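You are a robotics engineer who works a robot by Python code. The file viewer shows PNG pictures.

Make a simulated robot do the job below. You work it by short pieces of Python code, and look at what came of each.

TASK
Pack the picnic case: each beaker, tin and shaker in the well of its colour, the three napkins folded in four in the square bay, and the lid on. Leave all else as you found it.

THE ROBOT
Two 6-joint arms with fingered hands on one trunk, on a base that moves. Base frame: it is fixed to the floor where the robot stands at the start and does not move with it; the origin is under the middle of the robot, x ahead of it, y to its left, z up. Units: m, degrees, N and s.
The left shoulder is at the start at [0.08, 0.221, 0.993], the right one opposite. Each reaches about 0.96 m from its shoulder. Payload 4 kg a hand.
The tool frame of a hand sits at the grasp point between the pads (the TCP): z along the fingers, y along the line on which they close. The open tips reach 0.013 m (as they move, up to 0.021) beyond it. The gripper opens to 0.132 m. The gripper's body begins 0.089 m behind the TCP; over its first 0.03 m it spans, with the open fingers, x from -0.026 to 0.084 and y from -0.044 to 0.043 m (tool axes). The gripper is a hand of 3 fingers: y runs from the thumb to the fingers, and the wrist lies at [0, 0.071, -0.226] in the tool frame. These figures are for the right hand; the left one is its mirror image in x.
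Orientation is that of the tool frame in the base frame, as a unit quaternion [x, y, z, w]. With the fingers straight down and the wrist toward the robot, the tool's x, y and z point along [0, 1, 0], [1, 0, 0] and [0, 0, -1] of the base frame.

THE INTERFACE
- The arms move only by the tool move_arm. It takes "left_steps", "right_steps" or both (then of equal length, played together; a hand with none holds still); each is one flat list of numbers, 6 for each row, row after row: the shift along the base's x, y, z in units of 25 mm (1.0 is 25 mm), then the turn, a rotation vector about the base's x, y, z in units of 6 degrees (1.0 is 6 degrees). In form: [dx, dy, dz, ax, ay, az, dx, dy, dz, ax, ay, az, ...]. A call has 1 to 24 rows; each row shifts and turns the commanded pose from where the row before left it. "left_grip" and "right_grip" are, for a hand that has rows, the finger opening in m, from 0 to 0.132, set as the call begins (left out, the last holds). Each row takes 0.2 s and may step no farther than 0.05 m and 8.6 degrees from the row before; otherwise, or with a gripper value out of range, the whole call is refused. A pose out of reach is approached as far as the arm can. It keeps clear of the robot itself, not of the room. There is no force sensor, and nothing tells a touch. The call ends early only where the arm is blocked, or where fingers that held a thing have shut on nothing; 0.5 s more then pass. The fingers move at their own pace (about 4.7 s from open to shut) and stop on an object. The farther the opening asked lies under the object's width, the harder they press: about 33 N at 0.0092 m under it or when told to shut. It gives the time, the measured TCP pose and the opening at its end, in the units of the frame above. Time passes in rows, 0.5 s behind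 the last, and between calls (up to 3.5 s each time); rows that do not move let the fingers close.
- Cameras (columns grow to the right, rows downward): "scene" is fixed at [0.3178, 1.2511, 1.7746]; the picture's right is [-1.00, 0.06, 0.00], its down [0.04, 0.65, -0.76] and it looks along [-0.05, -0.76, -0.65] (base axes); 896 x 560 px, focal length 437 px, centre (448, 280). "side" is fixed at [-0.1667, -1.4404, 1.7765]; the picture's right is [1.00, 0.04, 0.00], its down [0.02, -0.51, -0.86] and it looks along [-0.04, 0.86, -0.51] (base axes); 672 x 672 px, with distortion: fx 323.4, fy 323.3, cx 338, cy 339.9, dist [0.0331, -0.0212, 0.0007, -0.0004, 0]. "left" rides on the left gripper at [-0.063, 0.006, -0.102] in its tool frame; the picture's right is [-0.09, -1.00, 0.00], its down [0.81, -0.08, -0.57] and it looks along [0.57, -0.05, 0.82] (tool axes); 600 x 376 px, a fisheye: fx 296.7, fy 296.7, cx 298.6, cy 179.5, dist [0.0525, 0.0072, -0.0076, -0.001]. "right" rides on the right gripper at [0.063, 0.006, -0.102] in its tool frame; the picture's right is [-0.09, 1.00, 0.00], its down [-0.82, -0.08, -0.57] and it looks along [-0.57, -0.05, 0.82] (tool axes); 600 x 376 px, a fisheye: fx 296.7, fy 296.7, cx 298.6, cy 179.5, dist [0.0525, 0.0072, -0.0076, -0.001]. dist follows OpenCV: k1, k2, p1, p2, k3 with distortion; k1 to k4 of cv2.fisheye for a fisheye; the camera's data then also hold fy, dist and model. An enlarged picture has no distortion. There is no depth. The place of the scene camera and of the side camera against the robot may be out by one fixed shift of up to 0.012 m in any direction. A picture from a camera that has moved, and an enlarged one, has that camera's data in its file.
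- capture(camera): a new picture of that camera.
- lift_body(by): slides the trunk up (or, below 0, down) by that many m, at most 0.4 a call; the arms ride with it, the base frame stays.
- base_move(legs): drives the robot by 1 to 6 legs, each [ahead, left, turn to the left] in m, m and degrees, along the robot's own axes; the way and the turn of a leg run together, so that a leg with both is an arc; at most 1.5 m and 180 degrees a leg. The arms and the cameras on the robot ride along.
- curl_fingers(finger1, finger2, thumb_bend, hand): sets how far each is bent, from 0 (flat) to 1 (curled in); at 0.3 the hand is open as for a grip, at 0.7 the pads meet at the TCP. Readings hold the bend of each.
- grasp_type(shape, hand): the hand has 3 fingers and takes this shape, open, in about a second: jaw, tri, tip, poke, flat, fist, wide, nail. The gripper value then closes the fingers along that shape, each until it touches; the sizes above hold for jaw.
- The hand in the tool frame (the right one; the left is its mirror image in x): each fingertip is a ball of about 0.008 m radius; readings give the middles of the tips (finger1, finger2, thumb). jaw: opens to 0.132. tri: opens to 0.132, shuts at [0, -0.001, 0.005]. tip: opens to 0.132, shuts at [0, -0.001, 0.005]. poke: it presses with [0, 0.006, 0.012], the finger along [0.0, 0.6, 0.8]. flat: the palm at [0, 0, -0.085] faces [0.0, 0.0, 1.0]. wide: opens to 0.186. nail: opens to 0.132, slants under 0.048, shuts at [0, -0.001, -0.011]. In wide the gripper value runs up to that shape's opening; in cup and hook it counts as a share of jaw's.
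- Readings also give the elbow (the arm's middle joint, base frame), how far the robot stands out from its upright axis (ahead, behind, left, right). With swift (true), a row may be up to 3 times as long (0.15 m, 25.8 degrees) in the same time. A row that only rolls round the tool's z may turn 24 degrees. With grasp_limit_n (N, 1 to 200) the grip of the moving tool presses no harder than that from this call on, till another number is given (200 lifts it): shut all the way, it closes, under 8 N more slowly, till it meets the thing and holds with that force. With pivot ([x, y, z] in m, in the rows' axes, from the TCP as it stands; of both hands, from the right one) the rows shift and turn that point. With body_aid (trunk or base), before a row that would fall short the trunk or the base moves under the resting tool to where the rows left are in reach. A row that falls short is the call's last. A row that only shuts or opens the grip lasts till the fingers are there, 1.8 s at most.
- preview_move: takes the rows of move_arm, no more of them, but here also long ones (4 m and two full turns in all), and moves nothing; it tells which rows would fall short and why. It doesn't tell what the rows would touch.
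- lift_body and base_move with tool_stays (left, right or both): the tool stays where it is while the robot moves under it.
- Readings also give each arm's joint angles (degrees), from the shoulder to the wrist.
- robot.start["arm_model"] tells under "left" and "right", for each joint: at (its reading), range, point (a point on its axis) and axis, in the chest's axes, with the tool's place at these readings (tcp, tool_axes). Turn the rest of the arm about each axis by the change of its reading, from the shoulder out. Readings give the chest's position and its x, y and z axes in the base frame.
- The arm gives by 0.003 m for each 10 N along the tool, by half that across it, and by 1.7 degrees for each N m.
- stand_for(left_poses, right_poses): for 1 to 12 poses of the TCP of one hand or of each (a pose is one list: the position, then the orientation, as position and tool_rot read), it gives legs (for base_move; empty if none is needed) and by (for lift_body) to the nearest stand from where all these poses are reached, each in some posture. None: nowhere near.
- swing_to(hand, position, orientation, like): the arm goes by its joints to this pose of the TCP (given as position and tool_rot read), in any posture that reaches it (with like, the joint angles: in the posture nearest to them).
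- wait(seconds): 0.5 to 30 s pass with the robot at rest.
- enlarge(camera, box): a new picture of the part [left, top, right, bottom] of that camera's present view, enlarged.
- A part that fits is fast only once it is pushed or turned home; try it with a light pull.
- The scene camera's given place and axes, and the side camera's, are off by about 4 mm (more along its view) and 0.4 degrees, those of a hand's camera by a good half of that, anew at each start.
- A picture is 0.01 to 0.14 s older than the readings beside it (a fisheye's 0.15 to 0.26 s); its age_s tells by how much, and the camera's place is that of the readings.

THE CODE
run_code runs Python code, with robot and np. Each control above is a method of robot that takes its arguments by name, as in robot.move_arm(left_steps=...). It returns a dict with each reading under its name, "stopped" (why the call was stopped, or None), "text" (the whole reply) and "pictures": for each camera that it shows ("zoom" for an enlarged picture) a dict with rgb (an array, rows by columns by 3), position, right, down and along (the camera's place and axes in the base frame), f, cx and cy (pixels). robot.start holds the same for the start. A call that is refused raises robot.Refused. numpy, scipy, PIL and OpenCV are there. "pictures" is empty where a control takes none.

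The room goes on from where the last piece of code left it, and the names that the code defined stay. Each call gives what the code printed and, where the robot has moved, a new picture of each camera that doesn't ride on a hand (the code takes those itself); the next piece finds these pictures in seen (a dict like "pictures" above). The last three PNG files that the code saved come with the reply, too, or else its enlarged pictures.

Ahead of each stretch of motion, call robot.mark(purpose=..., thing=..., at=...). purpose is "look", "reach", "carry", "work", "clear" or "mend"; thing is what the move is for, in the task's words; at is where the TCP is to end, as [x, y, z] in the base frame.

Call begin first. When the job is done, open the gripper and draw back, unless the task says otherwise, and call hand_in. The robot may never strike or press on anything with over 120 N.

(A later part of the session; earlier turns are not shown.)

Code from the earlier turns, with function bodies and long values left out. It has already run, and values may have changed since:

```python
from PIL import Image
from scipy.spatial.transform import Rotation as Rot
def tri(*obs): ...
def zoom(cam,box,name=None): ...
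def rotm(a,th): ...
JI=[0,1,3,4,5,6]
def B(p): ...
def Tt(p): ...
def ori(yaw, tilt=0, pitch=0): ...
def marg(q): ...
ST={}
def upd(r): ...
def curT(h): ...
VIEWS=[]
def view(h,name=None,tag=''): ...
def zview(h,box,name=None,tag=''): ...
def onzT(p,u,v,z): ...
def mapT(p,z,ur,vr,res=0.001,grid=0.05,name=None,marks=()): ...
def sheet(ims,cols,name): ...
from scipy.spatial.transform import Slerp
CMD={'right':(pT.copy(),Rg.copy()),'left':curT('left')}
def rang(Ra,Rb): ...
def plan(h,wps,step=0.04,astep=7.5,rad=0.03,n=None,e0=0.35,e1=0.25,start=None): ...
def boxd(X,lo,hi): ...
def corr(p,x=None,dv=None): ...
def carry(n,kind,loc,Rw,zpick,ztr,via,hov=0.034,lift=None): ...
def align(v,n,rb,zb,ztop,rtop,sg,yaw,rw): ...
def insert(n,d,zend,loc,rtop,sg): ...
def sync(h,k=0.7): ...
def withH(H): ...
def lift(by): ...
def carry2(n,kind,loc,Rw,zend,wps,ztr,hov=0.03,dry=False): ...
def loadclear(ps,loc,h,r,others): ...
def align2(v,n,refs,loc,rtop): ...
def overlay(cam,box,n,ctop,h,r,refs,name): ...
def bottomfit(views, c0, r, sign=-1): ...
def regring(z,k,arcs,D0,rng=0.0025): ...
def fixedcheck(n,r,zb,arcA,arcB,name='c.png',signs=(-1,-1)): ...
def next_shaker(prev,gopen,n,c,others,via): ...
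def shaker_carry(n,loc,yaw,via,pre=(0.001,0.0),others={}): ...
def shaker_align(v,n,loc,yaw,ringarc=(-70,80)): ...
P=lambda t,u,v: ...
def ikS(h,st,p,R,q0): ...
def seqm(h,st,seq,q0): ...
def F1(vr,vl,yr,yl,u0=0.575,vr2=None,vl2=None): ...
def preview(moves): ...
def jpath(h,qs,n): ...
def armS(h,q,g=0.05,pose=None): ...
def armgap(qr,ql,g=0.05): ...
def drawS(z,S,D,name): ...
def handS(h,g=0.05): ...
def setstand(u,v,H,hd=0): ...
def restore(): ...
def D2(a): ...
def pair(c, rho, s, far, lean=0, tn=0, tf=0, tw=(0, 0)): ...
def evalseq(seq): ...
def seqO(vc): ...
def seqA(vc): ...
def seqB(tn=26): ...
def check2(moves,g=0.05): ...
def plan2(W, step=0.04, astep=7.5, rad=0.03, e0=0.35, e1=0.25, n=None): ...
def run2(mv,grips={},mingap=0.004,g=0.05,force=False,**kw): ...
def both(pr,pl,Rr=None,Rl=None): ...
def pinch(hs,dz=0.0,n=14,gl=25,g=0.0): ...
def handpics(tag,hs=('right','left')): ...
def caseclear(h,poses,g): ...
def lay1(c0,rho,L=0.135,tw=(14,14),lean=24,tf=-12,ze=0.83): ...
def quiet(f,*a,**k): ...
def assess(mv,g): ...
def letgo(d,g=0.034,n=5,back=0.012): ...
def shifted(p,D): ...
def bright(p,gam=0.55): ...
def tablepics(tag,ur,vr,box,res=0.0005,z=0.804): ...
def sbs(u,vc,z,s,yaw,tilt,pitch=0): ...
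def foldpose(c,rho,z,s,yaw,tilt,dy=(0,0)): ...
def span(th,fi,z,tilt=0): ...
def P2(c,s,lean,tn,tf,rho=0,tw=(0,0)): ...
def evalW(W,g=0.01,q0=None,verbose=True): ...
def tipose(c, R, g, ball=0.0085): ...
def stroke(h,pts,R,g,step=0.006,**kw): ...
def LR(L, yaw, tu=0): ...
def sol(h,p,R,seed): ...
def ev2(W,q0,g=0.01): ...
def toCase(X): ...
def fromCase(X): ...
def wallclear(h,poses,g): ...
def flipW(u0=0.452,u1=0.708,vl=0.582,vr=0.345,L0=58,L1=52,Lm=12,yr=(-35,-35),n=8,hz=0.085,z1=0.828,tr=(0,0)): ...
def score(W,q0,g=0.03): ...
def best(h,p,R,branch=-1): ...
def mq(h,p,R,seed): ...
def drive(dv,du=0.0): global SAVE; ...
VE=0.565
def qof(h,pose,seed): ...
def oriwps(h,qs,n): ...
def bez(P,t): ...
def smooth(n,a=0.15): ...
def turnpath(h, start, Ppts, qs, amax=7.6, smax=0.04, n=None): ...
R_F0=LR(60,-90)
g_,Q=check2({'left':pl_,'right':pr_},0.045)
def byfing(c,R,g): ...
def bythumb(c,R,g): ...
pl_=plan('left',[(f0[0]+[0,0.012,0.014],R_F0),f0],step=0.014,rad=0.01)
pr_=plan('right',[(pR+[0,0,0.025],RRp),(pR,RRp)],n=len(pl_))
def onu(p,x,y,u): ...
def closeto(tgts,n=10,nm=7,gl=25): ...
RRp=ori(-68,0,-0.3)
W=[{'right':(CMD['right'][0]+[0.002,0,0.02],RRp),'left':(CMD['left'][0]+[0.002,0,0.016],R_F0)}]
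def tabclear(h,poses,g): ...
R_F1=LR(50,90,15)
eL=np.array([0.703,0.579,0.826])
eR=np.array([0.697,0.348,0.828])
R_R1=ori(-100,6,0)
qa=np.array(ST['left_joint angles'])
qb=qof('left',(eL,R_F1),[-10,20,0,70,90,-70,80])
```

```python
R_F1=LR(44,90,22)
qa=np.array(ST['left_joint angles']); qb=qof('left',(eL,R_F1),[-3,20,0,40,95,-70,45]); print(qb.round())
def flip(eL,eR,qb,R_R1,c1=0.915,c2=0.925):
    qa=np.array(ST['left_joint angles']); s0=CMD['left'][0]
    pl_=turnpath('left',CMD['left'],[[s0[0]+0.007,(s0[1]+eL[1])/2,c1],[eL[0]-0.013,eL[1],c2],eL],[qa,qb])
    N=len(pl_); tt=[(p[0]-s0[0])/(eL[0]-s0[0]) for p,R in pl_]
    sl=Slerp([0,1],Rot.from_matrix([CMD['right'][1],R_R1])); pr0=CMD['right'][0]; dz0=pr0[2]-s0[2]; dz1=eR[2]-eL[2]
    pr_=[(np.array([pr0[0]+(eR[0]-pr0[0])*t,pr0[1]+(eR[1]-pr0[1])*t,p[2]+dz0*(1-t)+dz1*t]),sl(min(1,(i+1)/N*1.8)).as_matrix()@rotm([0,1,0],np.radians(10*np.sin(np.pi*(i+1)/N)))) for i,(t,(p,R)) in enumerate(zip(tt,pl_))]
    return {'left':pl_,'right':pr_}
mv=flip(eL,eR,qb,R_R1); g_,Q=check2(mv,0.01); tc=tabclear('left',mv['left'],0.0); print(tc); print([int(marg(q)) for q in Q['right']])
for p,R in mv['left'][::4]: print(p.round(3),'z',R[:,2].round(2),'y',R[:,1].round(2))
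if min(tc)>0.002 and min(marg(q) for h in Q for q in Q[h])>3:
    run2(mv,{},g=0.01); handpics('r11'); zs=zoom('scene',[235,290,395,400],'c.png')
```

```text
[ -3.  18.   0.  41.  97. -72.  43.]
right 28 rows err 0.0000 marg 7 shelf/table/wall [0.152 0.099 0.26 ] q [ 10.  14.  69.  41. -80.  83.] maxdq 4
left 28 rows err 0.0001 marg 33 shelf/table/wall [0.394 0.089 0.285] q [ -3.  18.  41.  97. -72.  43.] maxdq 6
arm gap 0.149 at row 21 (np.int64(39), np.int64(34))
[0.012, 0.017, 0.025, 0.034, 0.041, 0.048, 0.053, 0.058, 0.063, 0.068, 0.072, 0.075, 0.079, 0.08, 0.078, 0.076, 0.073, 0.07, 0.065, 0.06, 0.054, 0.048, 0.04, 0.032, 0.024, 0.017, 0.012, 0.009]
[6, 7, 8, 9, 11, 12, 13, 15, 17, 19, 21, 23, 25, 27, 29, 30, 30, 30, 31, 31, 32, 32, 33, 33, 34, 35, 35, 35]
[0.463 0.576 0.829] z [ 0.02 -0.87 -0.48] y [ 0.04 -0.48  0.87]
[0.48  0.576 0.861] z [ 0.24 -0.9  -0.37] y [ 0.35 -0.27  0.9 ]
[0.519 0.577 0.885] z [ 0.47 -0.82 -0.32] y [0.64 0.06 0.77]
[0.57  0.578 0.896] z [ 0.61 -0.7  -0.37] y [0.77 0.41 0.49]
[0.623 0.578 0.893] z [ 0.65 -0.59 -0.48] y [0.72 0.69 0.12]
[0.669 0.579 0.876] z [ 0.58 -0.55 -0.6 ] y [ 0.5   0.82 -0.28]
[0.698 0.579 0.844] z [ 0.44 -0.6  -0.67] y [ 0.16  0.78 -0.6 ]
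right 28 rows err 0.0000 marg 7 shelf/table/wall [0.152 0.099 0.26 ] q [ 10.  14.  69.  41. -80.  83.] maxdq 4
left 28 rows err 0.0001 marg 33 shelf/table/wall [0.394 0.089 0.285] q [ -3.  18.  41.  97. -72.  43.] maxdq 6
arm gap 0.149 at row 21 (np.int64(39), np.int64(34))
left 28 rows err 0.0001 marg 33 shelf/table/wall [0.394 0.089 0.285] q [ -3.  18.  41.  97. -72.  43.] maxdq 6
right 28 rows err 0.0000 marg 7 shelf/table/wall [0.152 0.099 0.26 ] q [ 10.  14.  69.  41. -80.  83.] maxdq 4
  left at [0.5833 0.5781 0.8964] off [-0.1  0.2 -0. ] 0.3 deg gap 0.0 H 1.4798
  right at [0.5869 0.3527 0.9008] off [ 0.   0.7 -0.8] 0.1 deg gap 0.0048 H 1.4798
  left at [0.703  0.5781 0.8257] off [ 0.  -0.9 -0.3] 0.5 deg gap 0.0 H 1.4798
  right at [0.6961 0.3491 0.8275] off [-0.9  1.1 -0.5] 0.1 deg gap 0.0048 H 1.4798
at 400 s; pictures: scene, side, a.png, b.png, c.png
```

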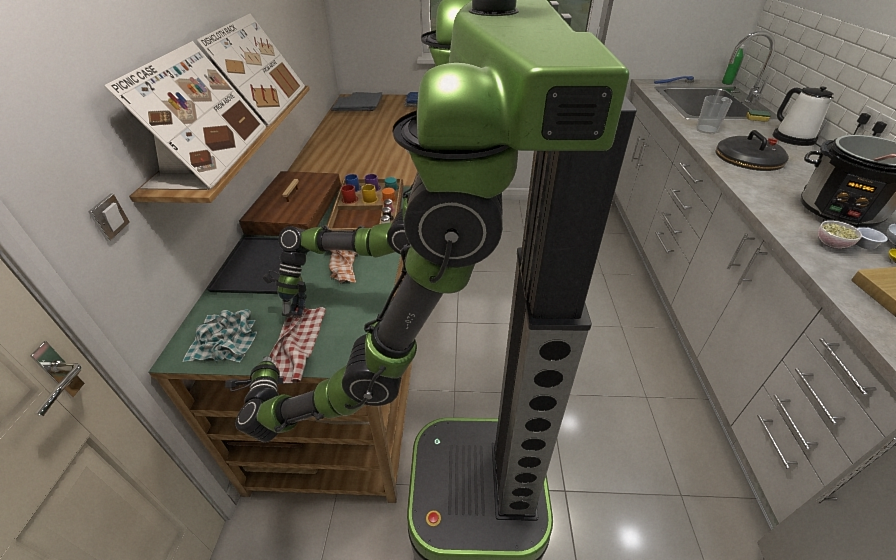

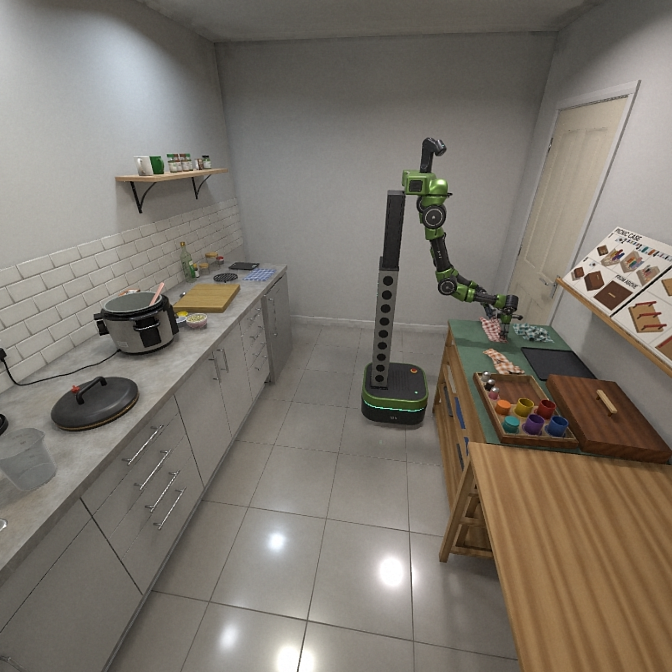

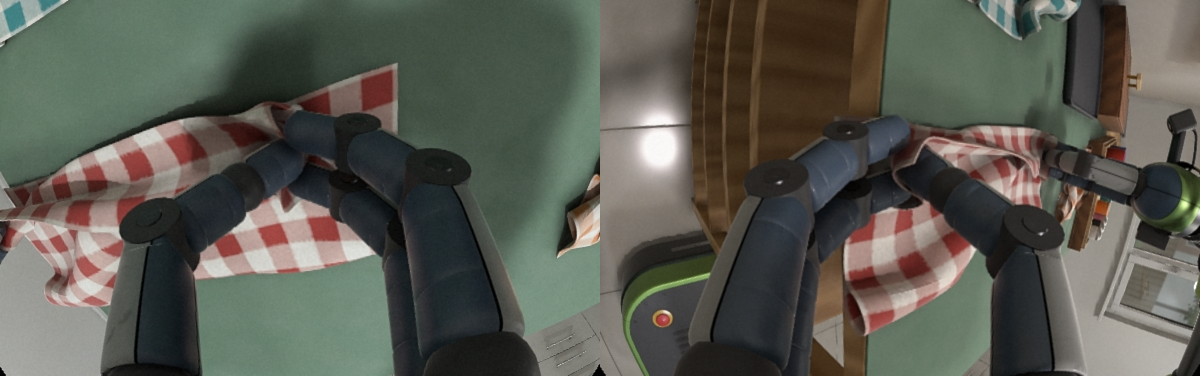

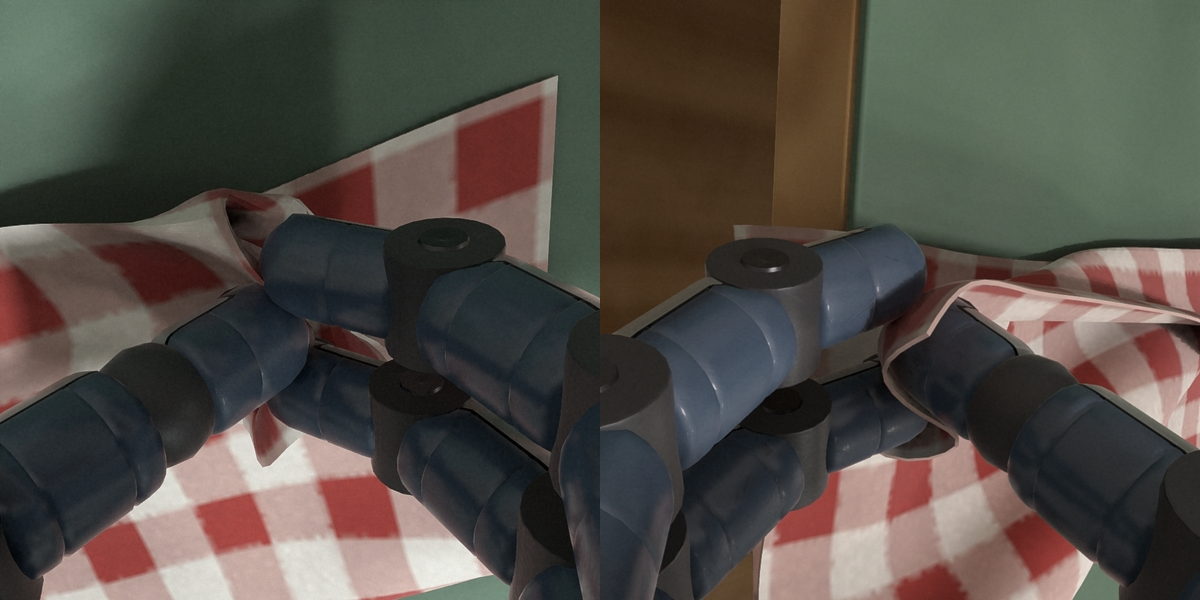

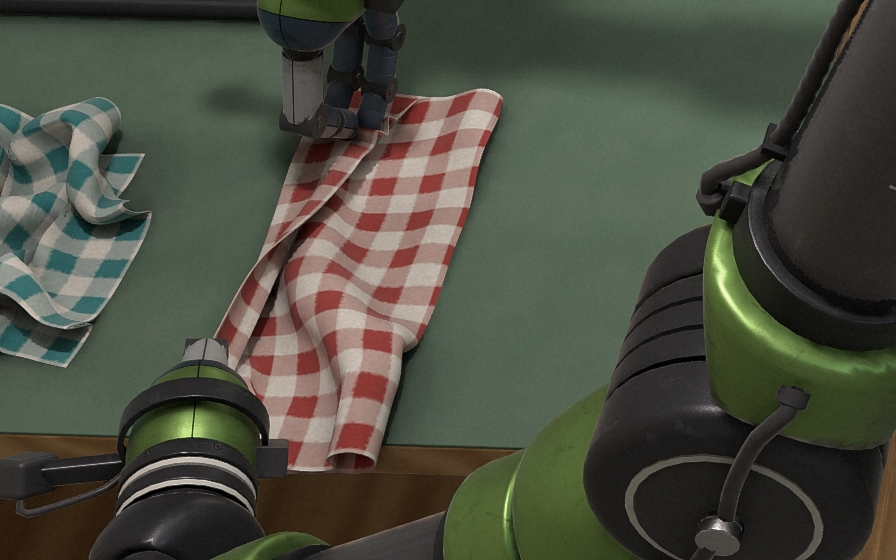

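```python
robot.mark(purpose='clear',thing='red napkin',at=B([0.70,0.635,0.835]).tolist())
n=4
l0,r0=CMD['left'],CMD['right']
pl_=[(l0[0]+[0,0,0.001*(i+1)],l0[1]) for i in range(n)]; pr_=[(r0[0]+[0.002*(i+1),0,0.001*(i+1)],r0[1]) for i in range(n)]
a=plan('left',[(np.array([0.70,0.632,0.832]),l0[1])],start=pl_[-1],step=0.012)
b=plan('right',[(pr_[-1][0]+[0.012,0,0.04],r0[1]),(np.array([0.665,0.47,0.90]),ori(-92,4,0))],start=pr_[-1],step=0.026)
run2({'left':pl_+a,'right':pr_+b},{'left':0.026,'right':0.03},g=0.03,force=True)
vl=view('left',None,'r12'); vr=view('right',None,'r12'); sheet([Image.fromarray(a['rgb']) for a in (vr,vl)],2,'a.png')
zs=zoom('scene',[245,295,365,395],'c.png'); mapT(corr(vr),0.804,(0.55,0.76),(0.26,0.62),res=0.0004,grid=0.02,name='b.png')
```

```text
right 13 rows err 0.0001 marg 27 shelf/table/wall [0.122 0.1   0.244] q [ -5.  10.  88.  39. -88.  99.] maxdq 4
left 13 rows err 0.0001 marg 37 shelf/table/wall [0.429 0.09  0.285] q [  4.  16.  46.  93. -78.  46.] maxdq 2
arm gap 0.096 at row 12 (np.int64(38), np.int64(39))
left 13 rows err 0.0001 marg 37 shelf/table/wall [0.429 0.09  0.285] q [  4.  16.  46.  93. -78.  46.] maxdq 2
right 13 rows err 0.0001 marg 27 shelf/table/wall [0.122 0.1   0.244] q [ -5.  10.  88.  39. -88.  99.] maxdq 4
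  left at [0.6994 0.6319 0.8321] off [-0.6 -0.1  0.1] 0.4 deg gap 0.0253 H 1.4798
  right at [0.6642 0.4701 0.8995] off [-0.8  0.1 -0.5] 0.2 deg gap 0.031 H 1.4798
at 404 s; pictures: scene, side, a.png, c.png, b.png
```

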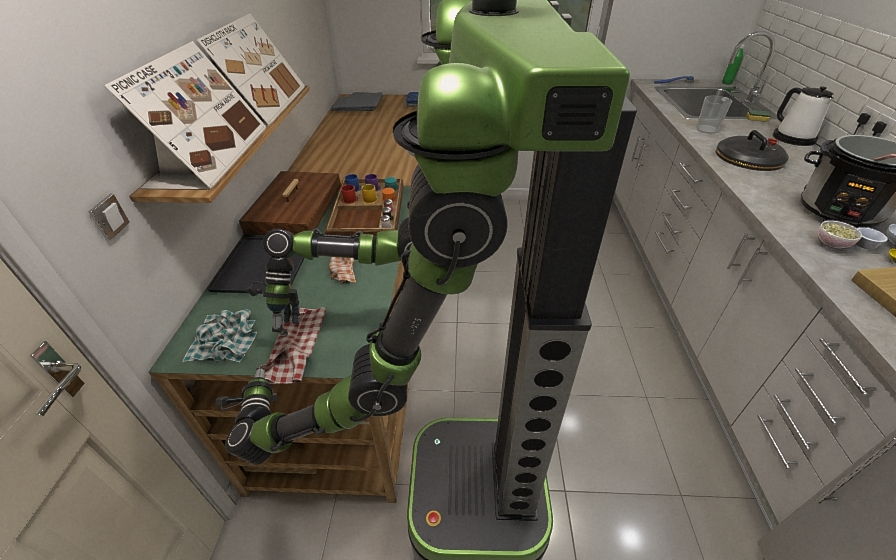

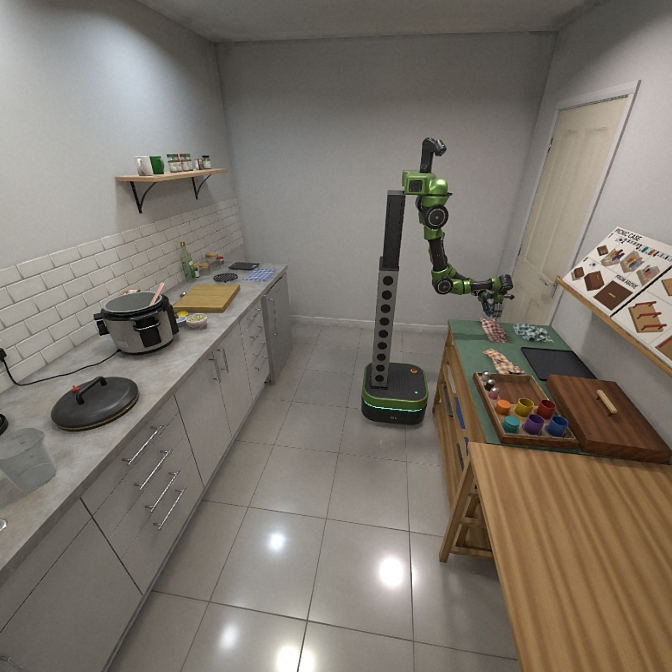

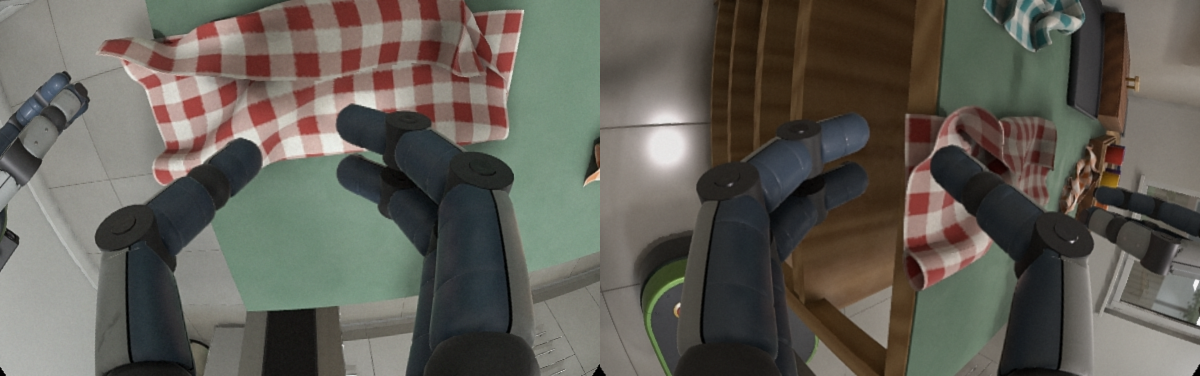

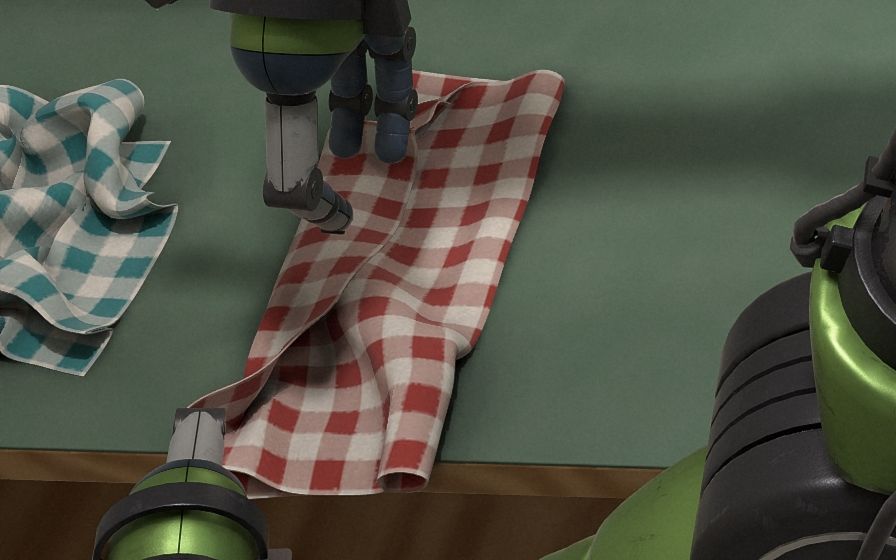

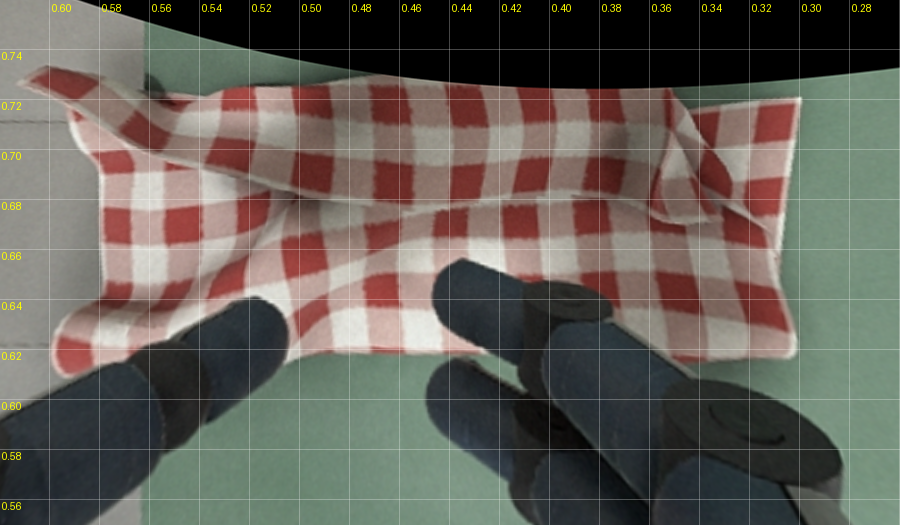

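```python
r=upd(robot.lift_body(by=-0.07,tool_stays='both')); SAVE={k:ST[k] for k in ('chest position','chest axes')}
for h in CMD: print(h,((curT(h)[0]-CMD[h][0])*1000).round(1),rang(curT(h)[1],CMD[h][1]))
R_S=LR(-18,-90,0); GS=0.013
s0=byfing([0.662,0.550,0.8094],R_S,GS); s1=byfing([0.622,0.550,0.8094],R_S,GS)
robot.mark(purpose='work',thing='red napkin (smooth the first fold)',at=B(s1[0]).tolist())
ps=plan('right',[(s0[0]+[0,0,0.035],R_S),s0],step=0.022,astep=6)
run2({'right':ps},{'right':GS},g=0.026,force=True)
handpics('r13')
```

```text
right [-0.5  0.2  0.1] 0.18106227625665208
left [-0.3  0.5  0.3] 0.36522550151722144
right 9 rows err 0.0001 marg 20 shelf/table/wall [0.151 0.085 0.281] q [ -8.  13.  76.  58. -82.  94.] maxdq 4
arm gap 0.014 at row 7 (np.int64(39), np.int64(37))
right 9 rows err 0.0001 marg 20 shelf/table/wall [0.151 0.085 0.281] q [ -8.  13.  76.  58. -82.  94.] maxdq 4
  right at [0.6618 0.5632 0.8189] off [-0.2  0.4  0.1] 0.2 deg gap 0.0128 H 1.4095
at 408 s; pictures: scene, side, a.png, b.png
```

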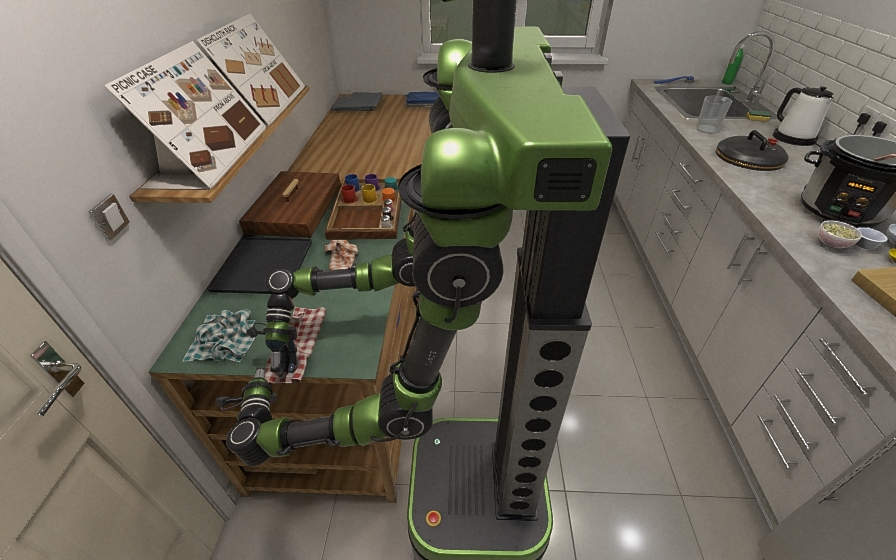

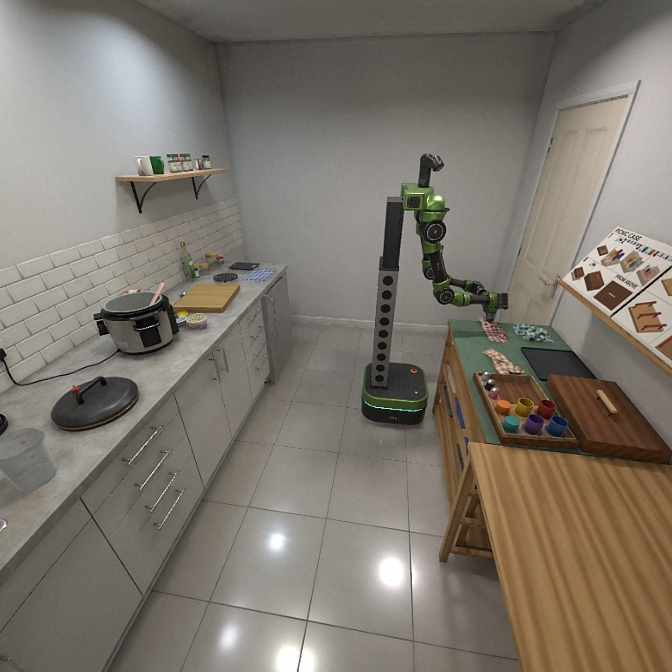

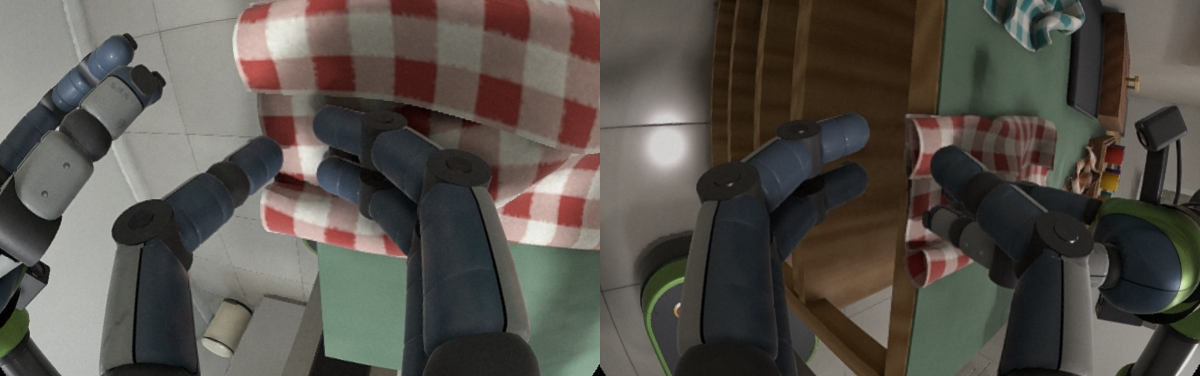

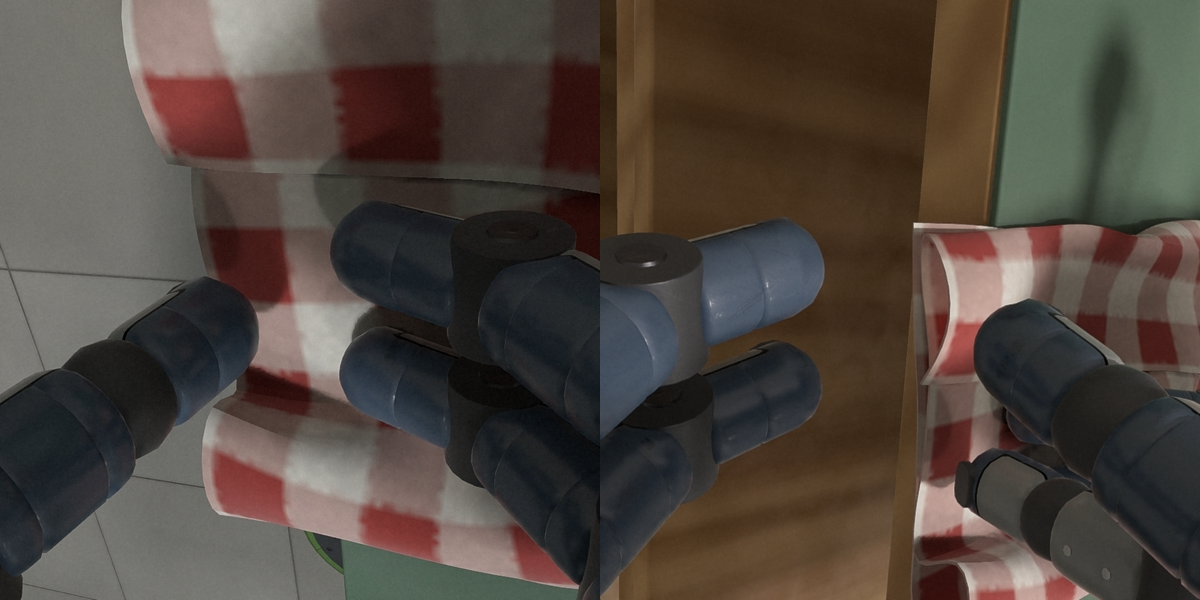

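```python
def fstroke(pts,R=None,g=None,step=0.01,h='right'):
    R=R_S if R is None else R; g=GS if g is None else g
    return run2({h:plan(h,[byfing(p,R,g) for p in pts],step=step,rad=0.001)},{},g=0.026,force=True)
fstroke([[0.661,0.550,0.8080],[0.620,0.551,0.8080]])
vl=zview('left',[230,60,450,330],'a.png'); vr=view('right','b.png')
```

```text
right 7 rows err 0.0001 marg 33 shelf/table/wall [0.172 0.084 0.285] q [ -9.   7.  84.  57. -82.  96.] maxdq 2
arm gap 0.016 at row 0 (np.int64(39), np.int64(36))
right 7 rows err 0.0001 marg 33 shelf/table/wall [0.172 0.084 0.285] q [ -9.   7.  84.  57. -82.  96.] maxdq 2
  right at [0.6209 0.5642 0.8182] off [0.9 0.5 0.8] 0.4 deg gap 0.0134 H 1.4095
at 410 s; pictures: scene, side, a.png, b.png
```

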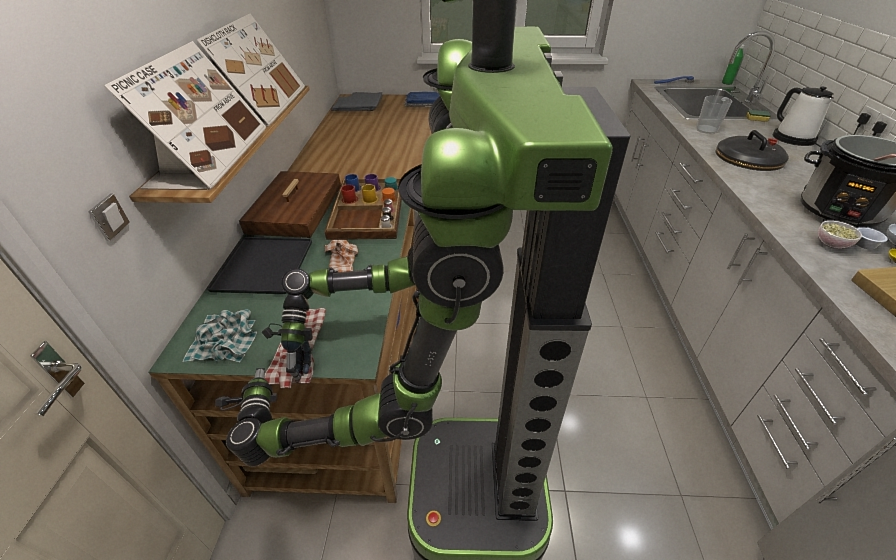

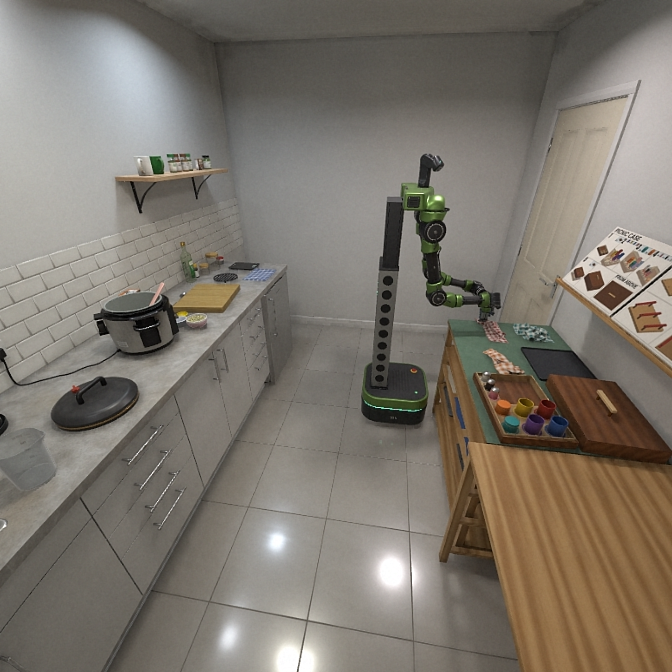

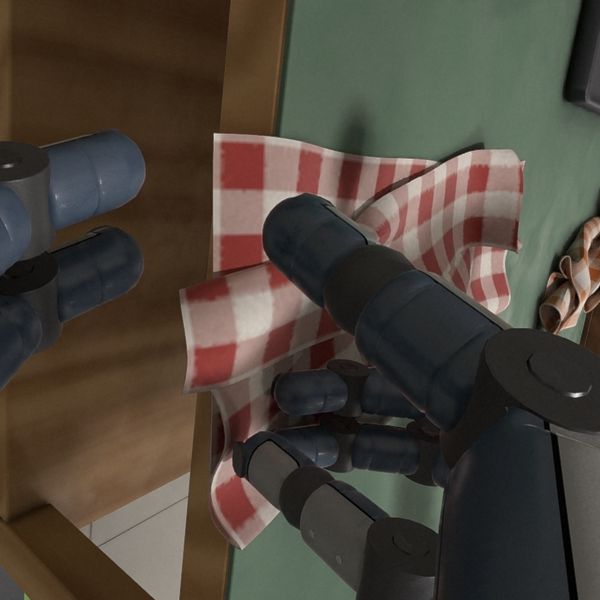

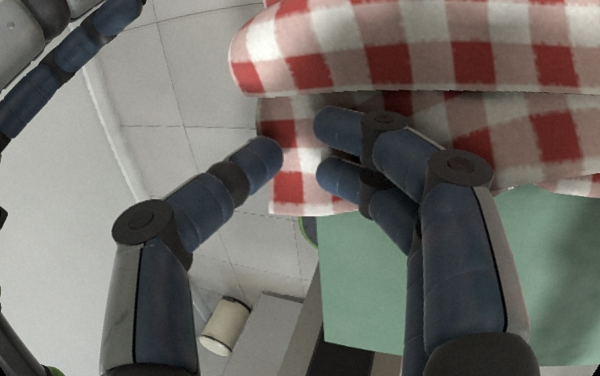

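```python
R_P=LR(55,90,15)
pr_=plan('right',[byfing(p,R_S,GS) for p in [[0.622,0.549,0.8118],[0.712,0.547,0.8118]]],step=0.011,rad=0.001)
pl_=plan('left',[(np.array([0.70,0.65,0.815]),R_P)],n=6)
run2({'right':pr_,'left':pl_},{'left':0.04},g=0.03,force=True)
vl=zview('left',[200,30,450,300],'a.png'); vr=view('right','b.png'); zs=zoom('scene',[245,295,365,395],'c.png')
```

```text
right 11 rows err 0.0001 marg 32 shelf/table/wall [0.124 0.088 0.231] q [ -7.  22.  64.  58. -81.  91.] maxdq 3
left 11 rows err 0.0000 marg 24 shelf/table/wall [0.474 0.133 0.273] q [  9.  20.  42.  96. -91.  54.] maxdq 6
arm gap 0.023 at row 7 (np.int64(34), np.int64(31))
right 11 rows err 0.0001 marg 32 shelf/table/wall [0.124 0.088 0.231] q [ -7.  22.  64.  58. -81.  91.] maxdq 3
left 11 rows err 0.0000 marg 24 shelf/table/wall [0.474 0.133 0.273] q [  9.  20.  42.  96. -91.  54.] maxdq 6
  right at [0.7117 0.5603 0.8205] off [-0.3  0.5 -0.7] 0.3 deg gap 0.0132 H 1.4095
  left at [0.7    0.6501 0.8155] off [-0.   0.1  0.5] 0.2 deg gap 0.0392 H 1.4095
at 413 s; pictures: scene, side, a.png, b.png, c.png
```

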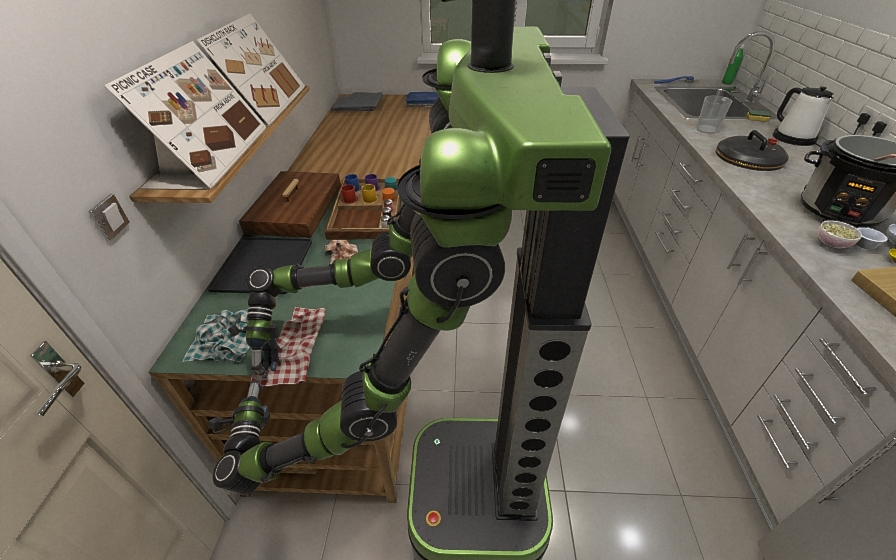

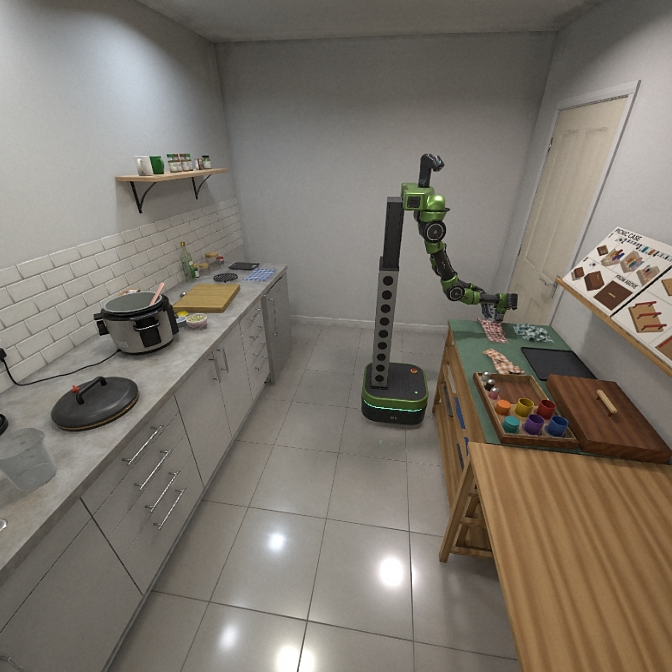

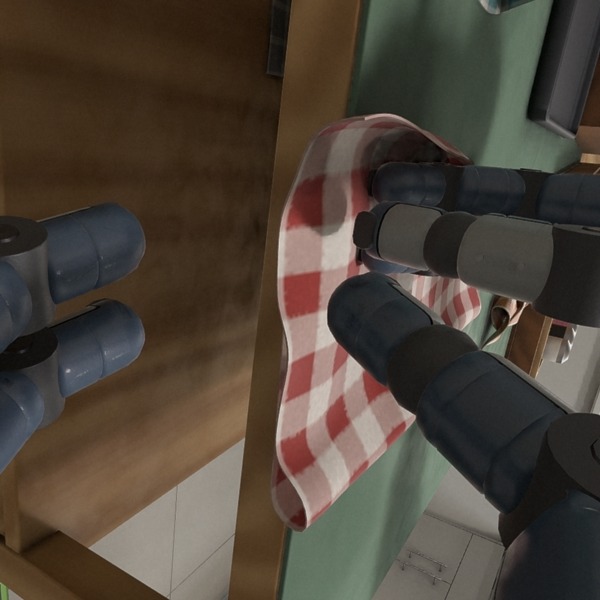

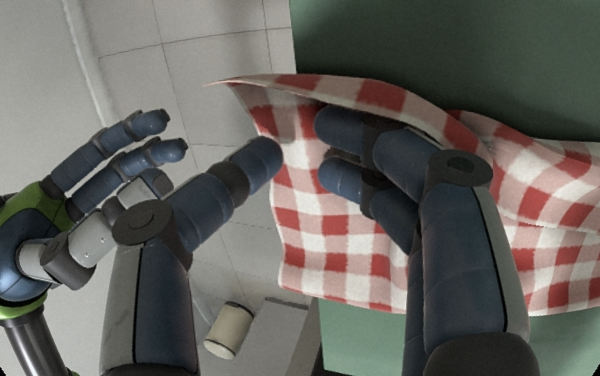

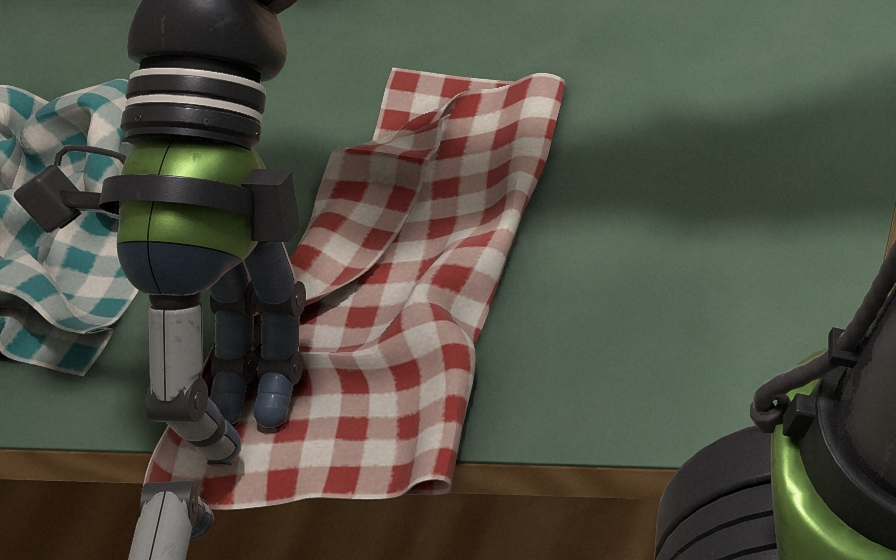

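```python
handpics('ctx')
zs=zoom('scene',[245,295,365,395],'c.png')
```

```text
at 413 s; pictures: a.png, b.png, c.png
```

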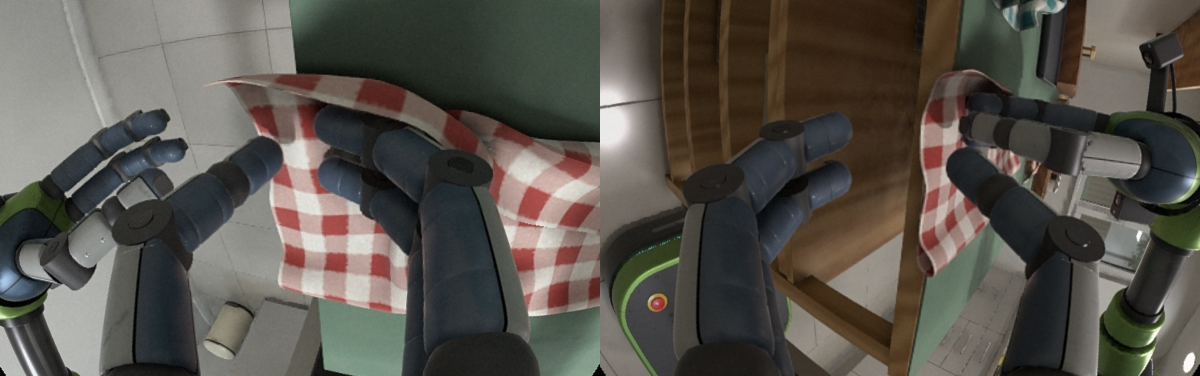

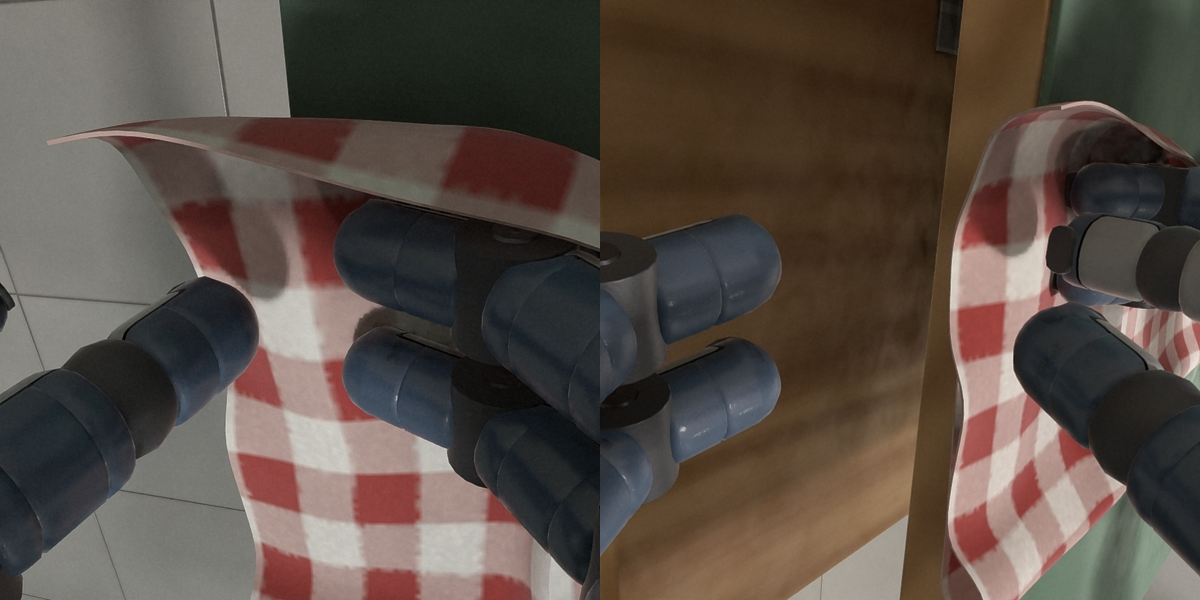

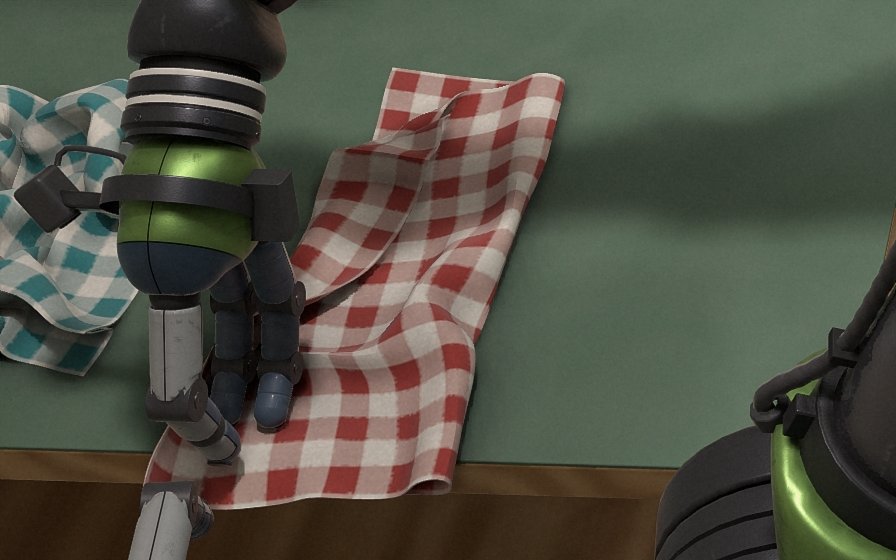

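```python
zr,zl=VIEWS[-2],VIEWS[-1]
X,e=tri((corr(zr),48,143),(corr(zl),463,105)); print(Tt(X),e)
for a in [(165,205),(200,275),(228,400),(250,500)]: print(a,onzT(corr(zr),*a,0.803).round(4))
print(CMD['right'][0],CMD['left'][0],GS, ST['right_fingertips'])
```

```text
[0.7429 0.5995 0.8177] [0.0017, 0.0017]
(165, 205) [0.7288 0.5898 0.803 ]
(200, 275) [0.7151 0.5856 0.803 ]
(228, 400) [0.6859 0.5846 0.803 ]
(250, 500) [0.6568 0.5838 0.803 ]
[0.712  0.5597 0.8212] [0.7   0.65  0.815] 0.013 [[0.0121, 0.0145, 0.0054], [-0.0122, 0.014, 0.005], [-0.0001, -0.0151, 0.0044]]
at 413 s; pictures: none, as the robot has not moved
```

```python
robot.mark(purpose='work',thing='red napkin',at=B(byfing([0.734,0.540,0.8112],R_S,GS)[0]).tolist())
fstroke([[0.734,0.540,0.8112]])
handpics('pl2'); zs=zoom('scene',[245,295,365,395],'c.png')
```

```text
right 5 rows err 0.0001 marg 34 shelf/table/wall [0.107 0.087 0.209] q [ -6.  26.  57.  59. -81.  88.] maxdq 2
arm gap 0.029 at row 0 (np.int64(34), np.int64(30))
right 5 rows err 0.0001 marg 34 shelf/table/wall [0.107 0.087 0.209] q [ -6.  26.  57.  59. -81.  88.] maxdq 2
  right at [0.7336 0.553  0.8194] off [-0.4  0.3 -1.2] 0.3 deg gap 0.0132 H 1.4095
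at 415 s; pictures: scene, side, a.png, b.png, c.png
```

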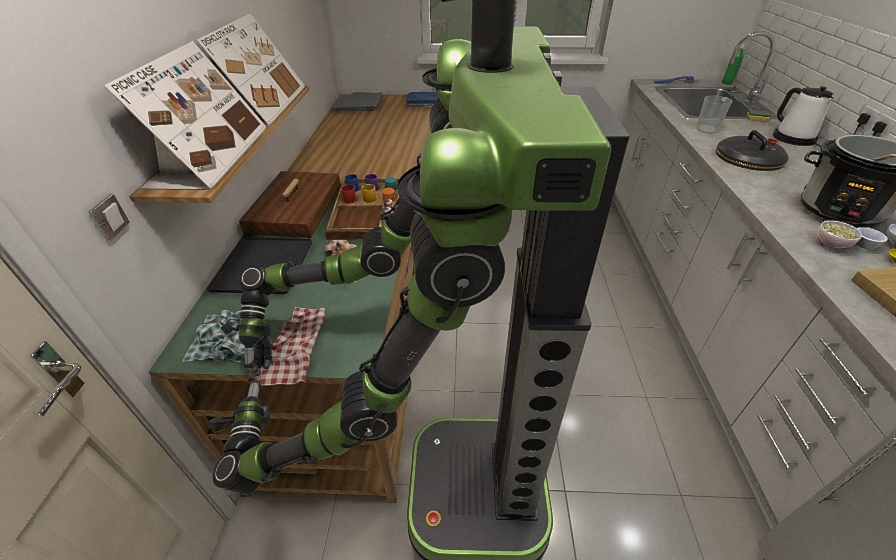

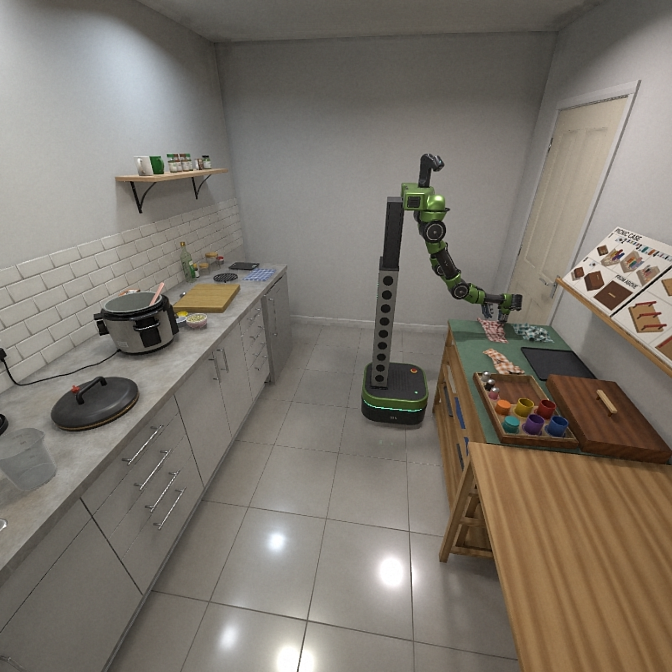

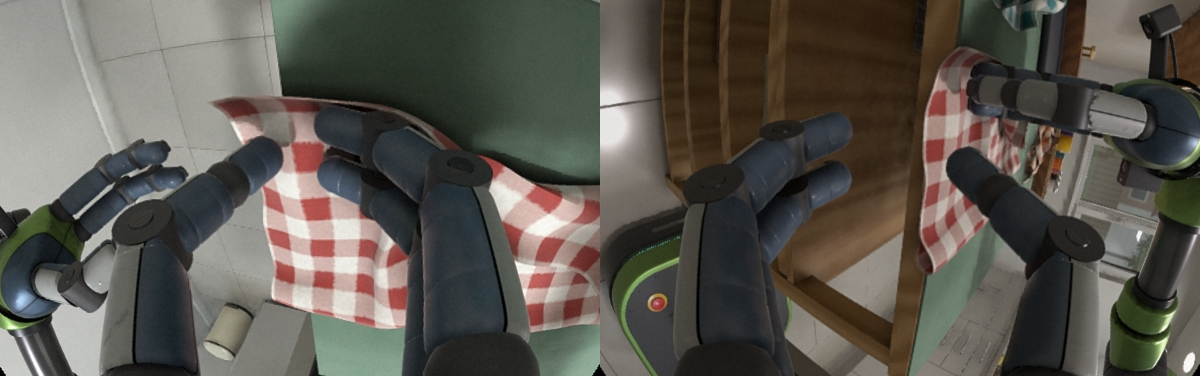

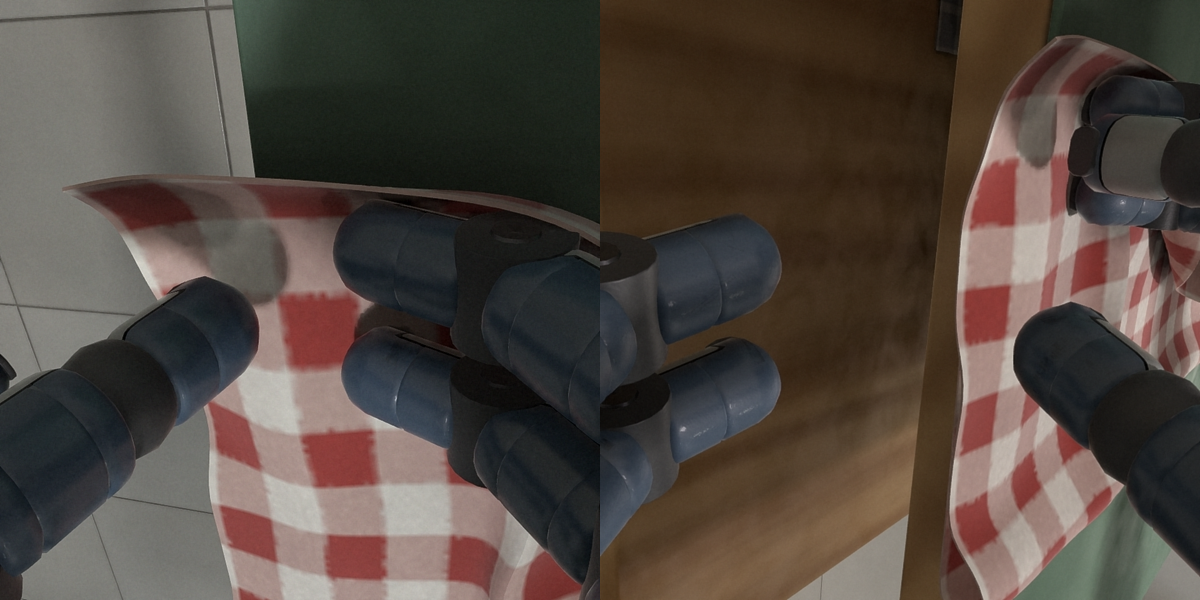

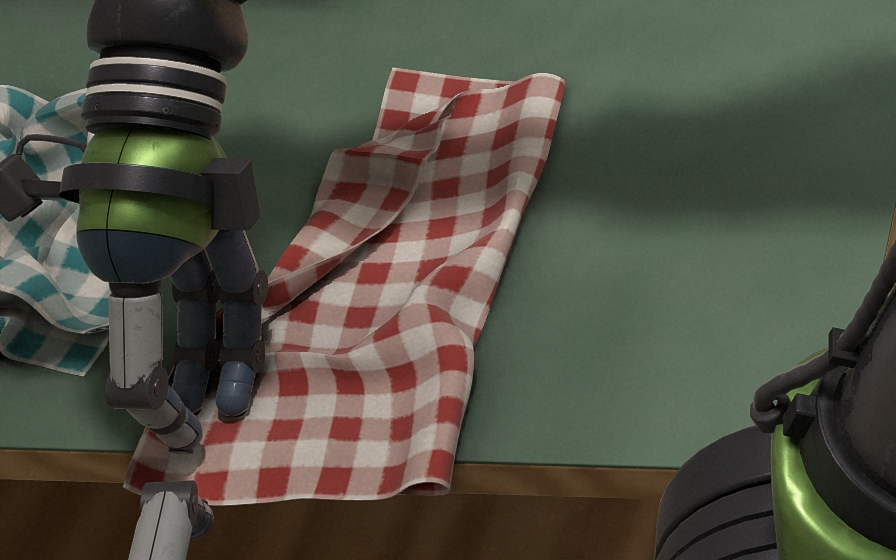

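```python
zr,zl=VIEWS[-2],VIEWS[-1]
X,e=tri((corr(zr),62,188),(corr(zl),452,38)); print(Tt(X),e)
robot.mark(purpose='work',thing='red napkin',at=B(byfing([0.703,0.536,0.8085],R_S,GS)[0]).tolist())
fstroke([[0.734,0.540,0.8088],[0.703,0.536,0.8088]],step=0.008)
handpics('pl3'); zs=zoom('scene',[245,295,365,395],'c.png')
```

```text
[0.7555 0.5958 0.8116] [0.0017, 0.0017]
right 7 rows err 0.0001 marg 33 shelf/table/wall [0.11  0.085 0.21 ] q [ -6.  20.  66.  58. -82.  90.] maxdq 2
arm gap 0.035 at row 4 (np.int64(34), np.int64(30))
right 7 rows err 0.0001 marg 33 shelf/table/wall [0.11  0.085 0.21 ] q [ -6.  20.  66.  58. -82.  90.] maxdq 2
  right at [0.7034 0.5482 0.8185] off [ 0.4 -0.5  0.3] 0.3 deg gap 0.0128 H 1.4095
at 417 s; pictures: scene, side, a.png, b.png, c.png
```

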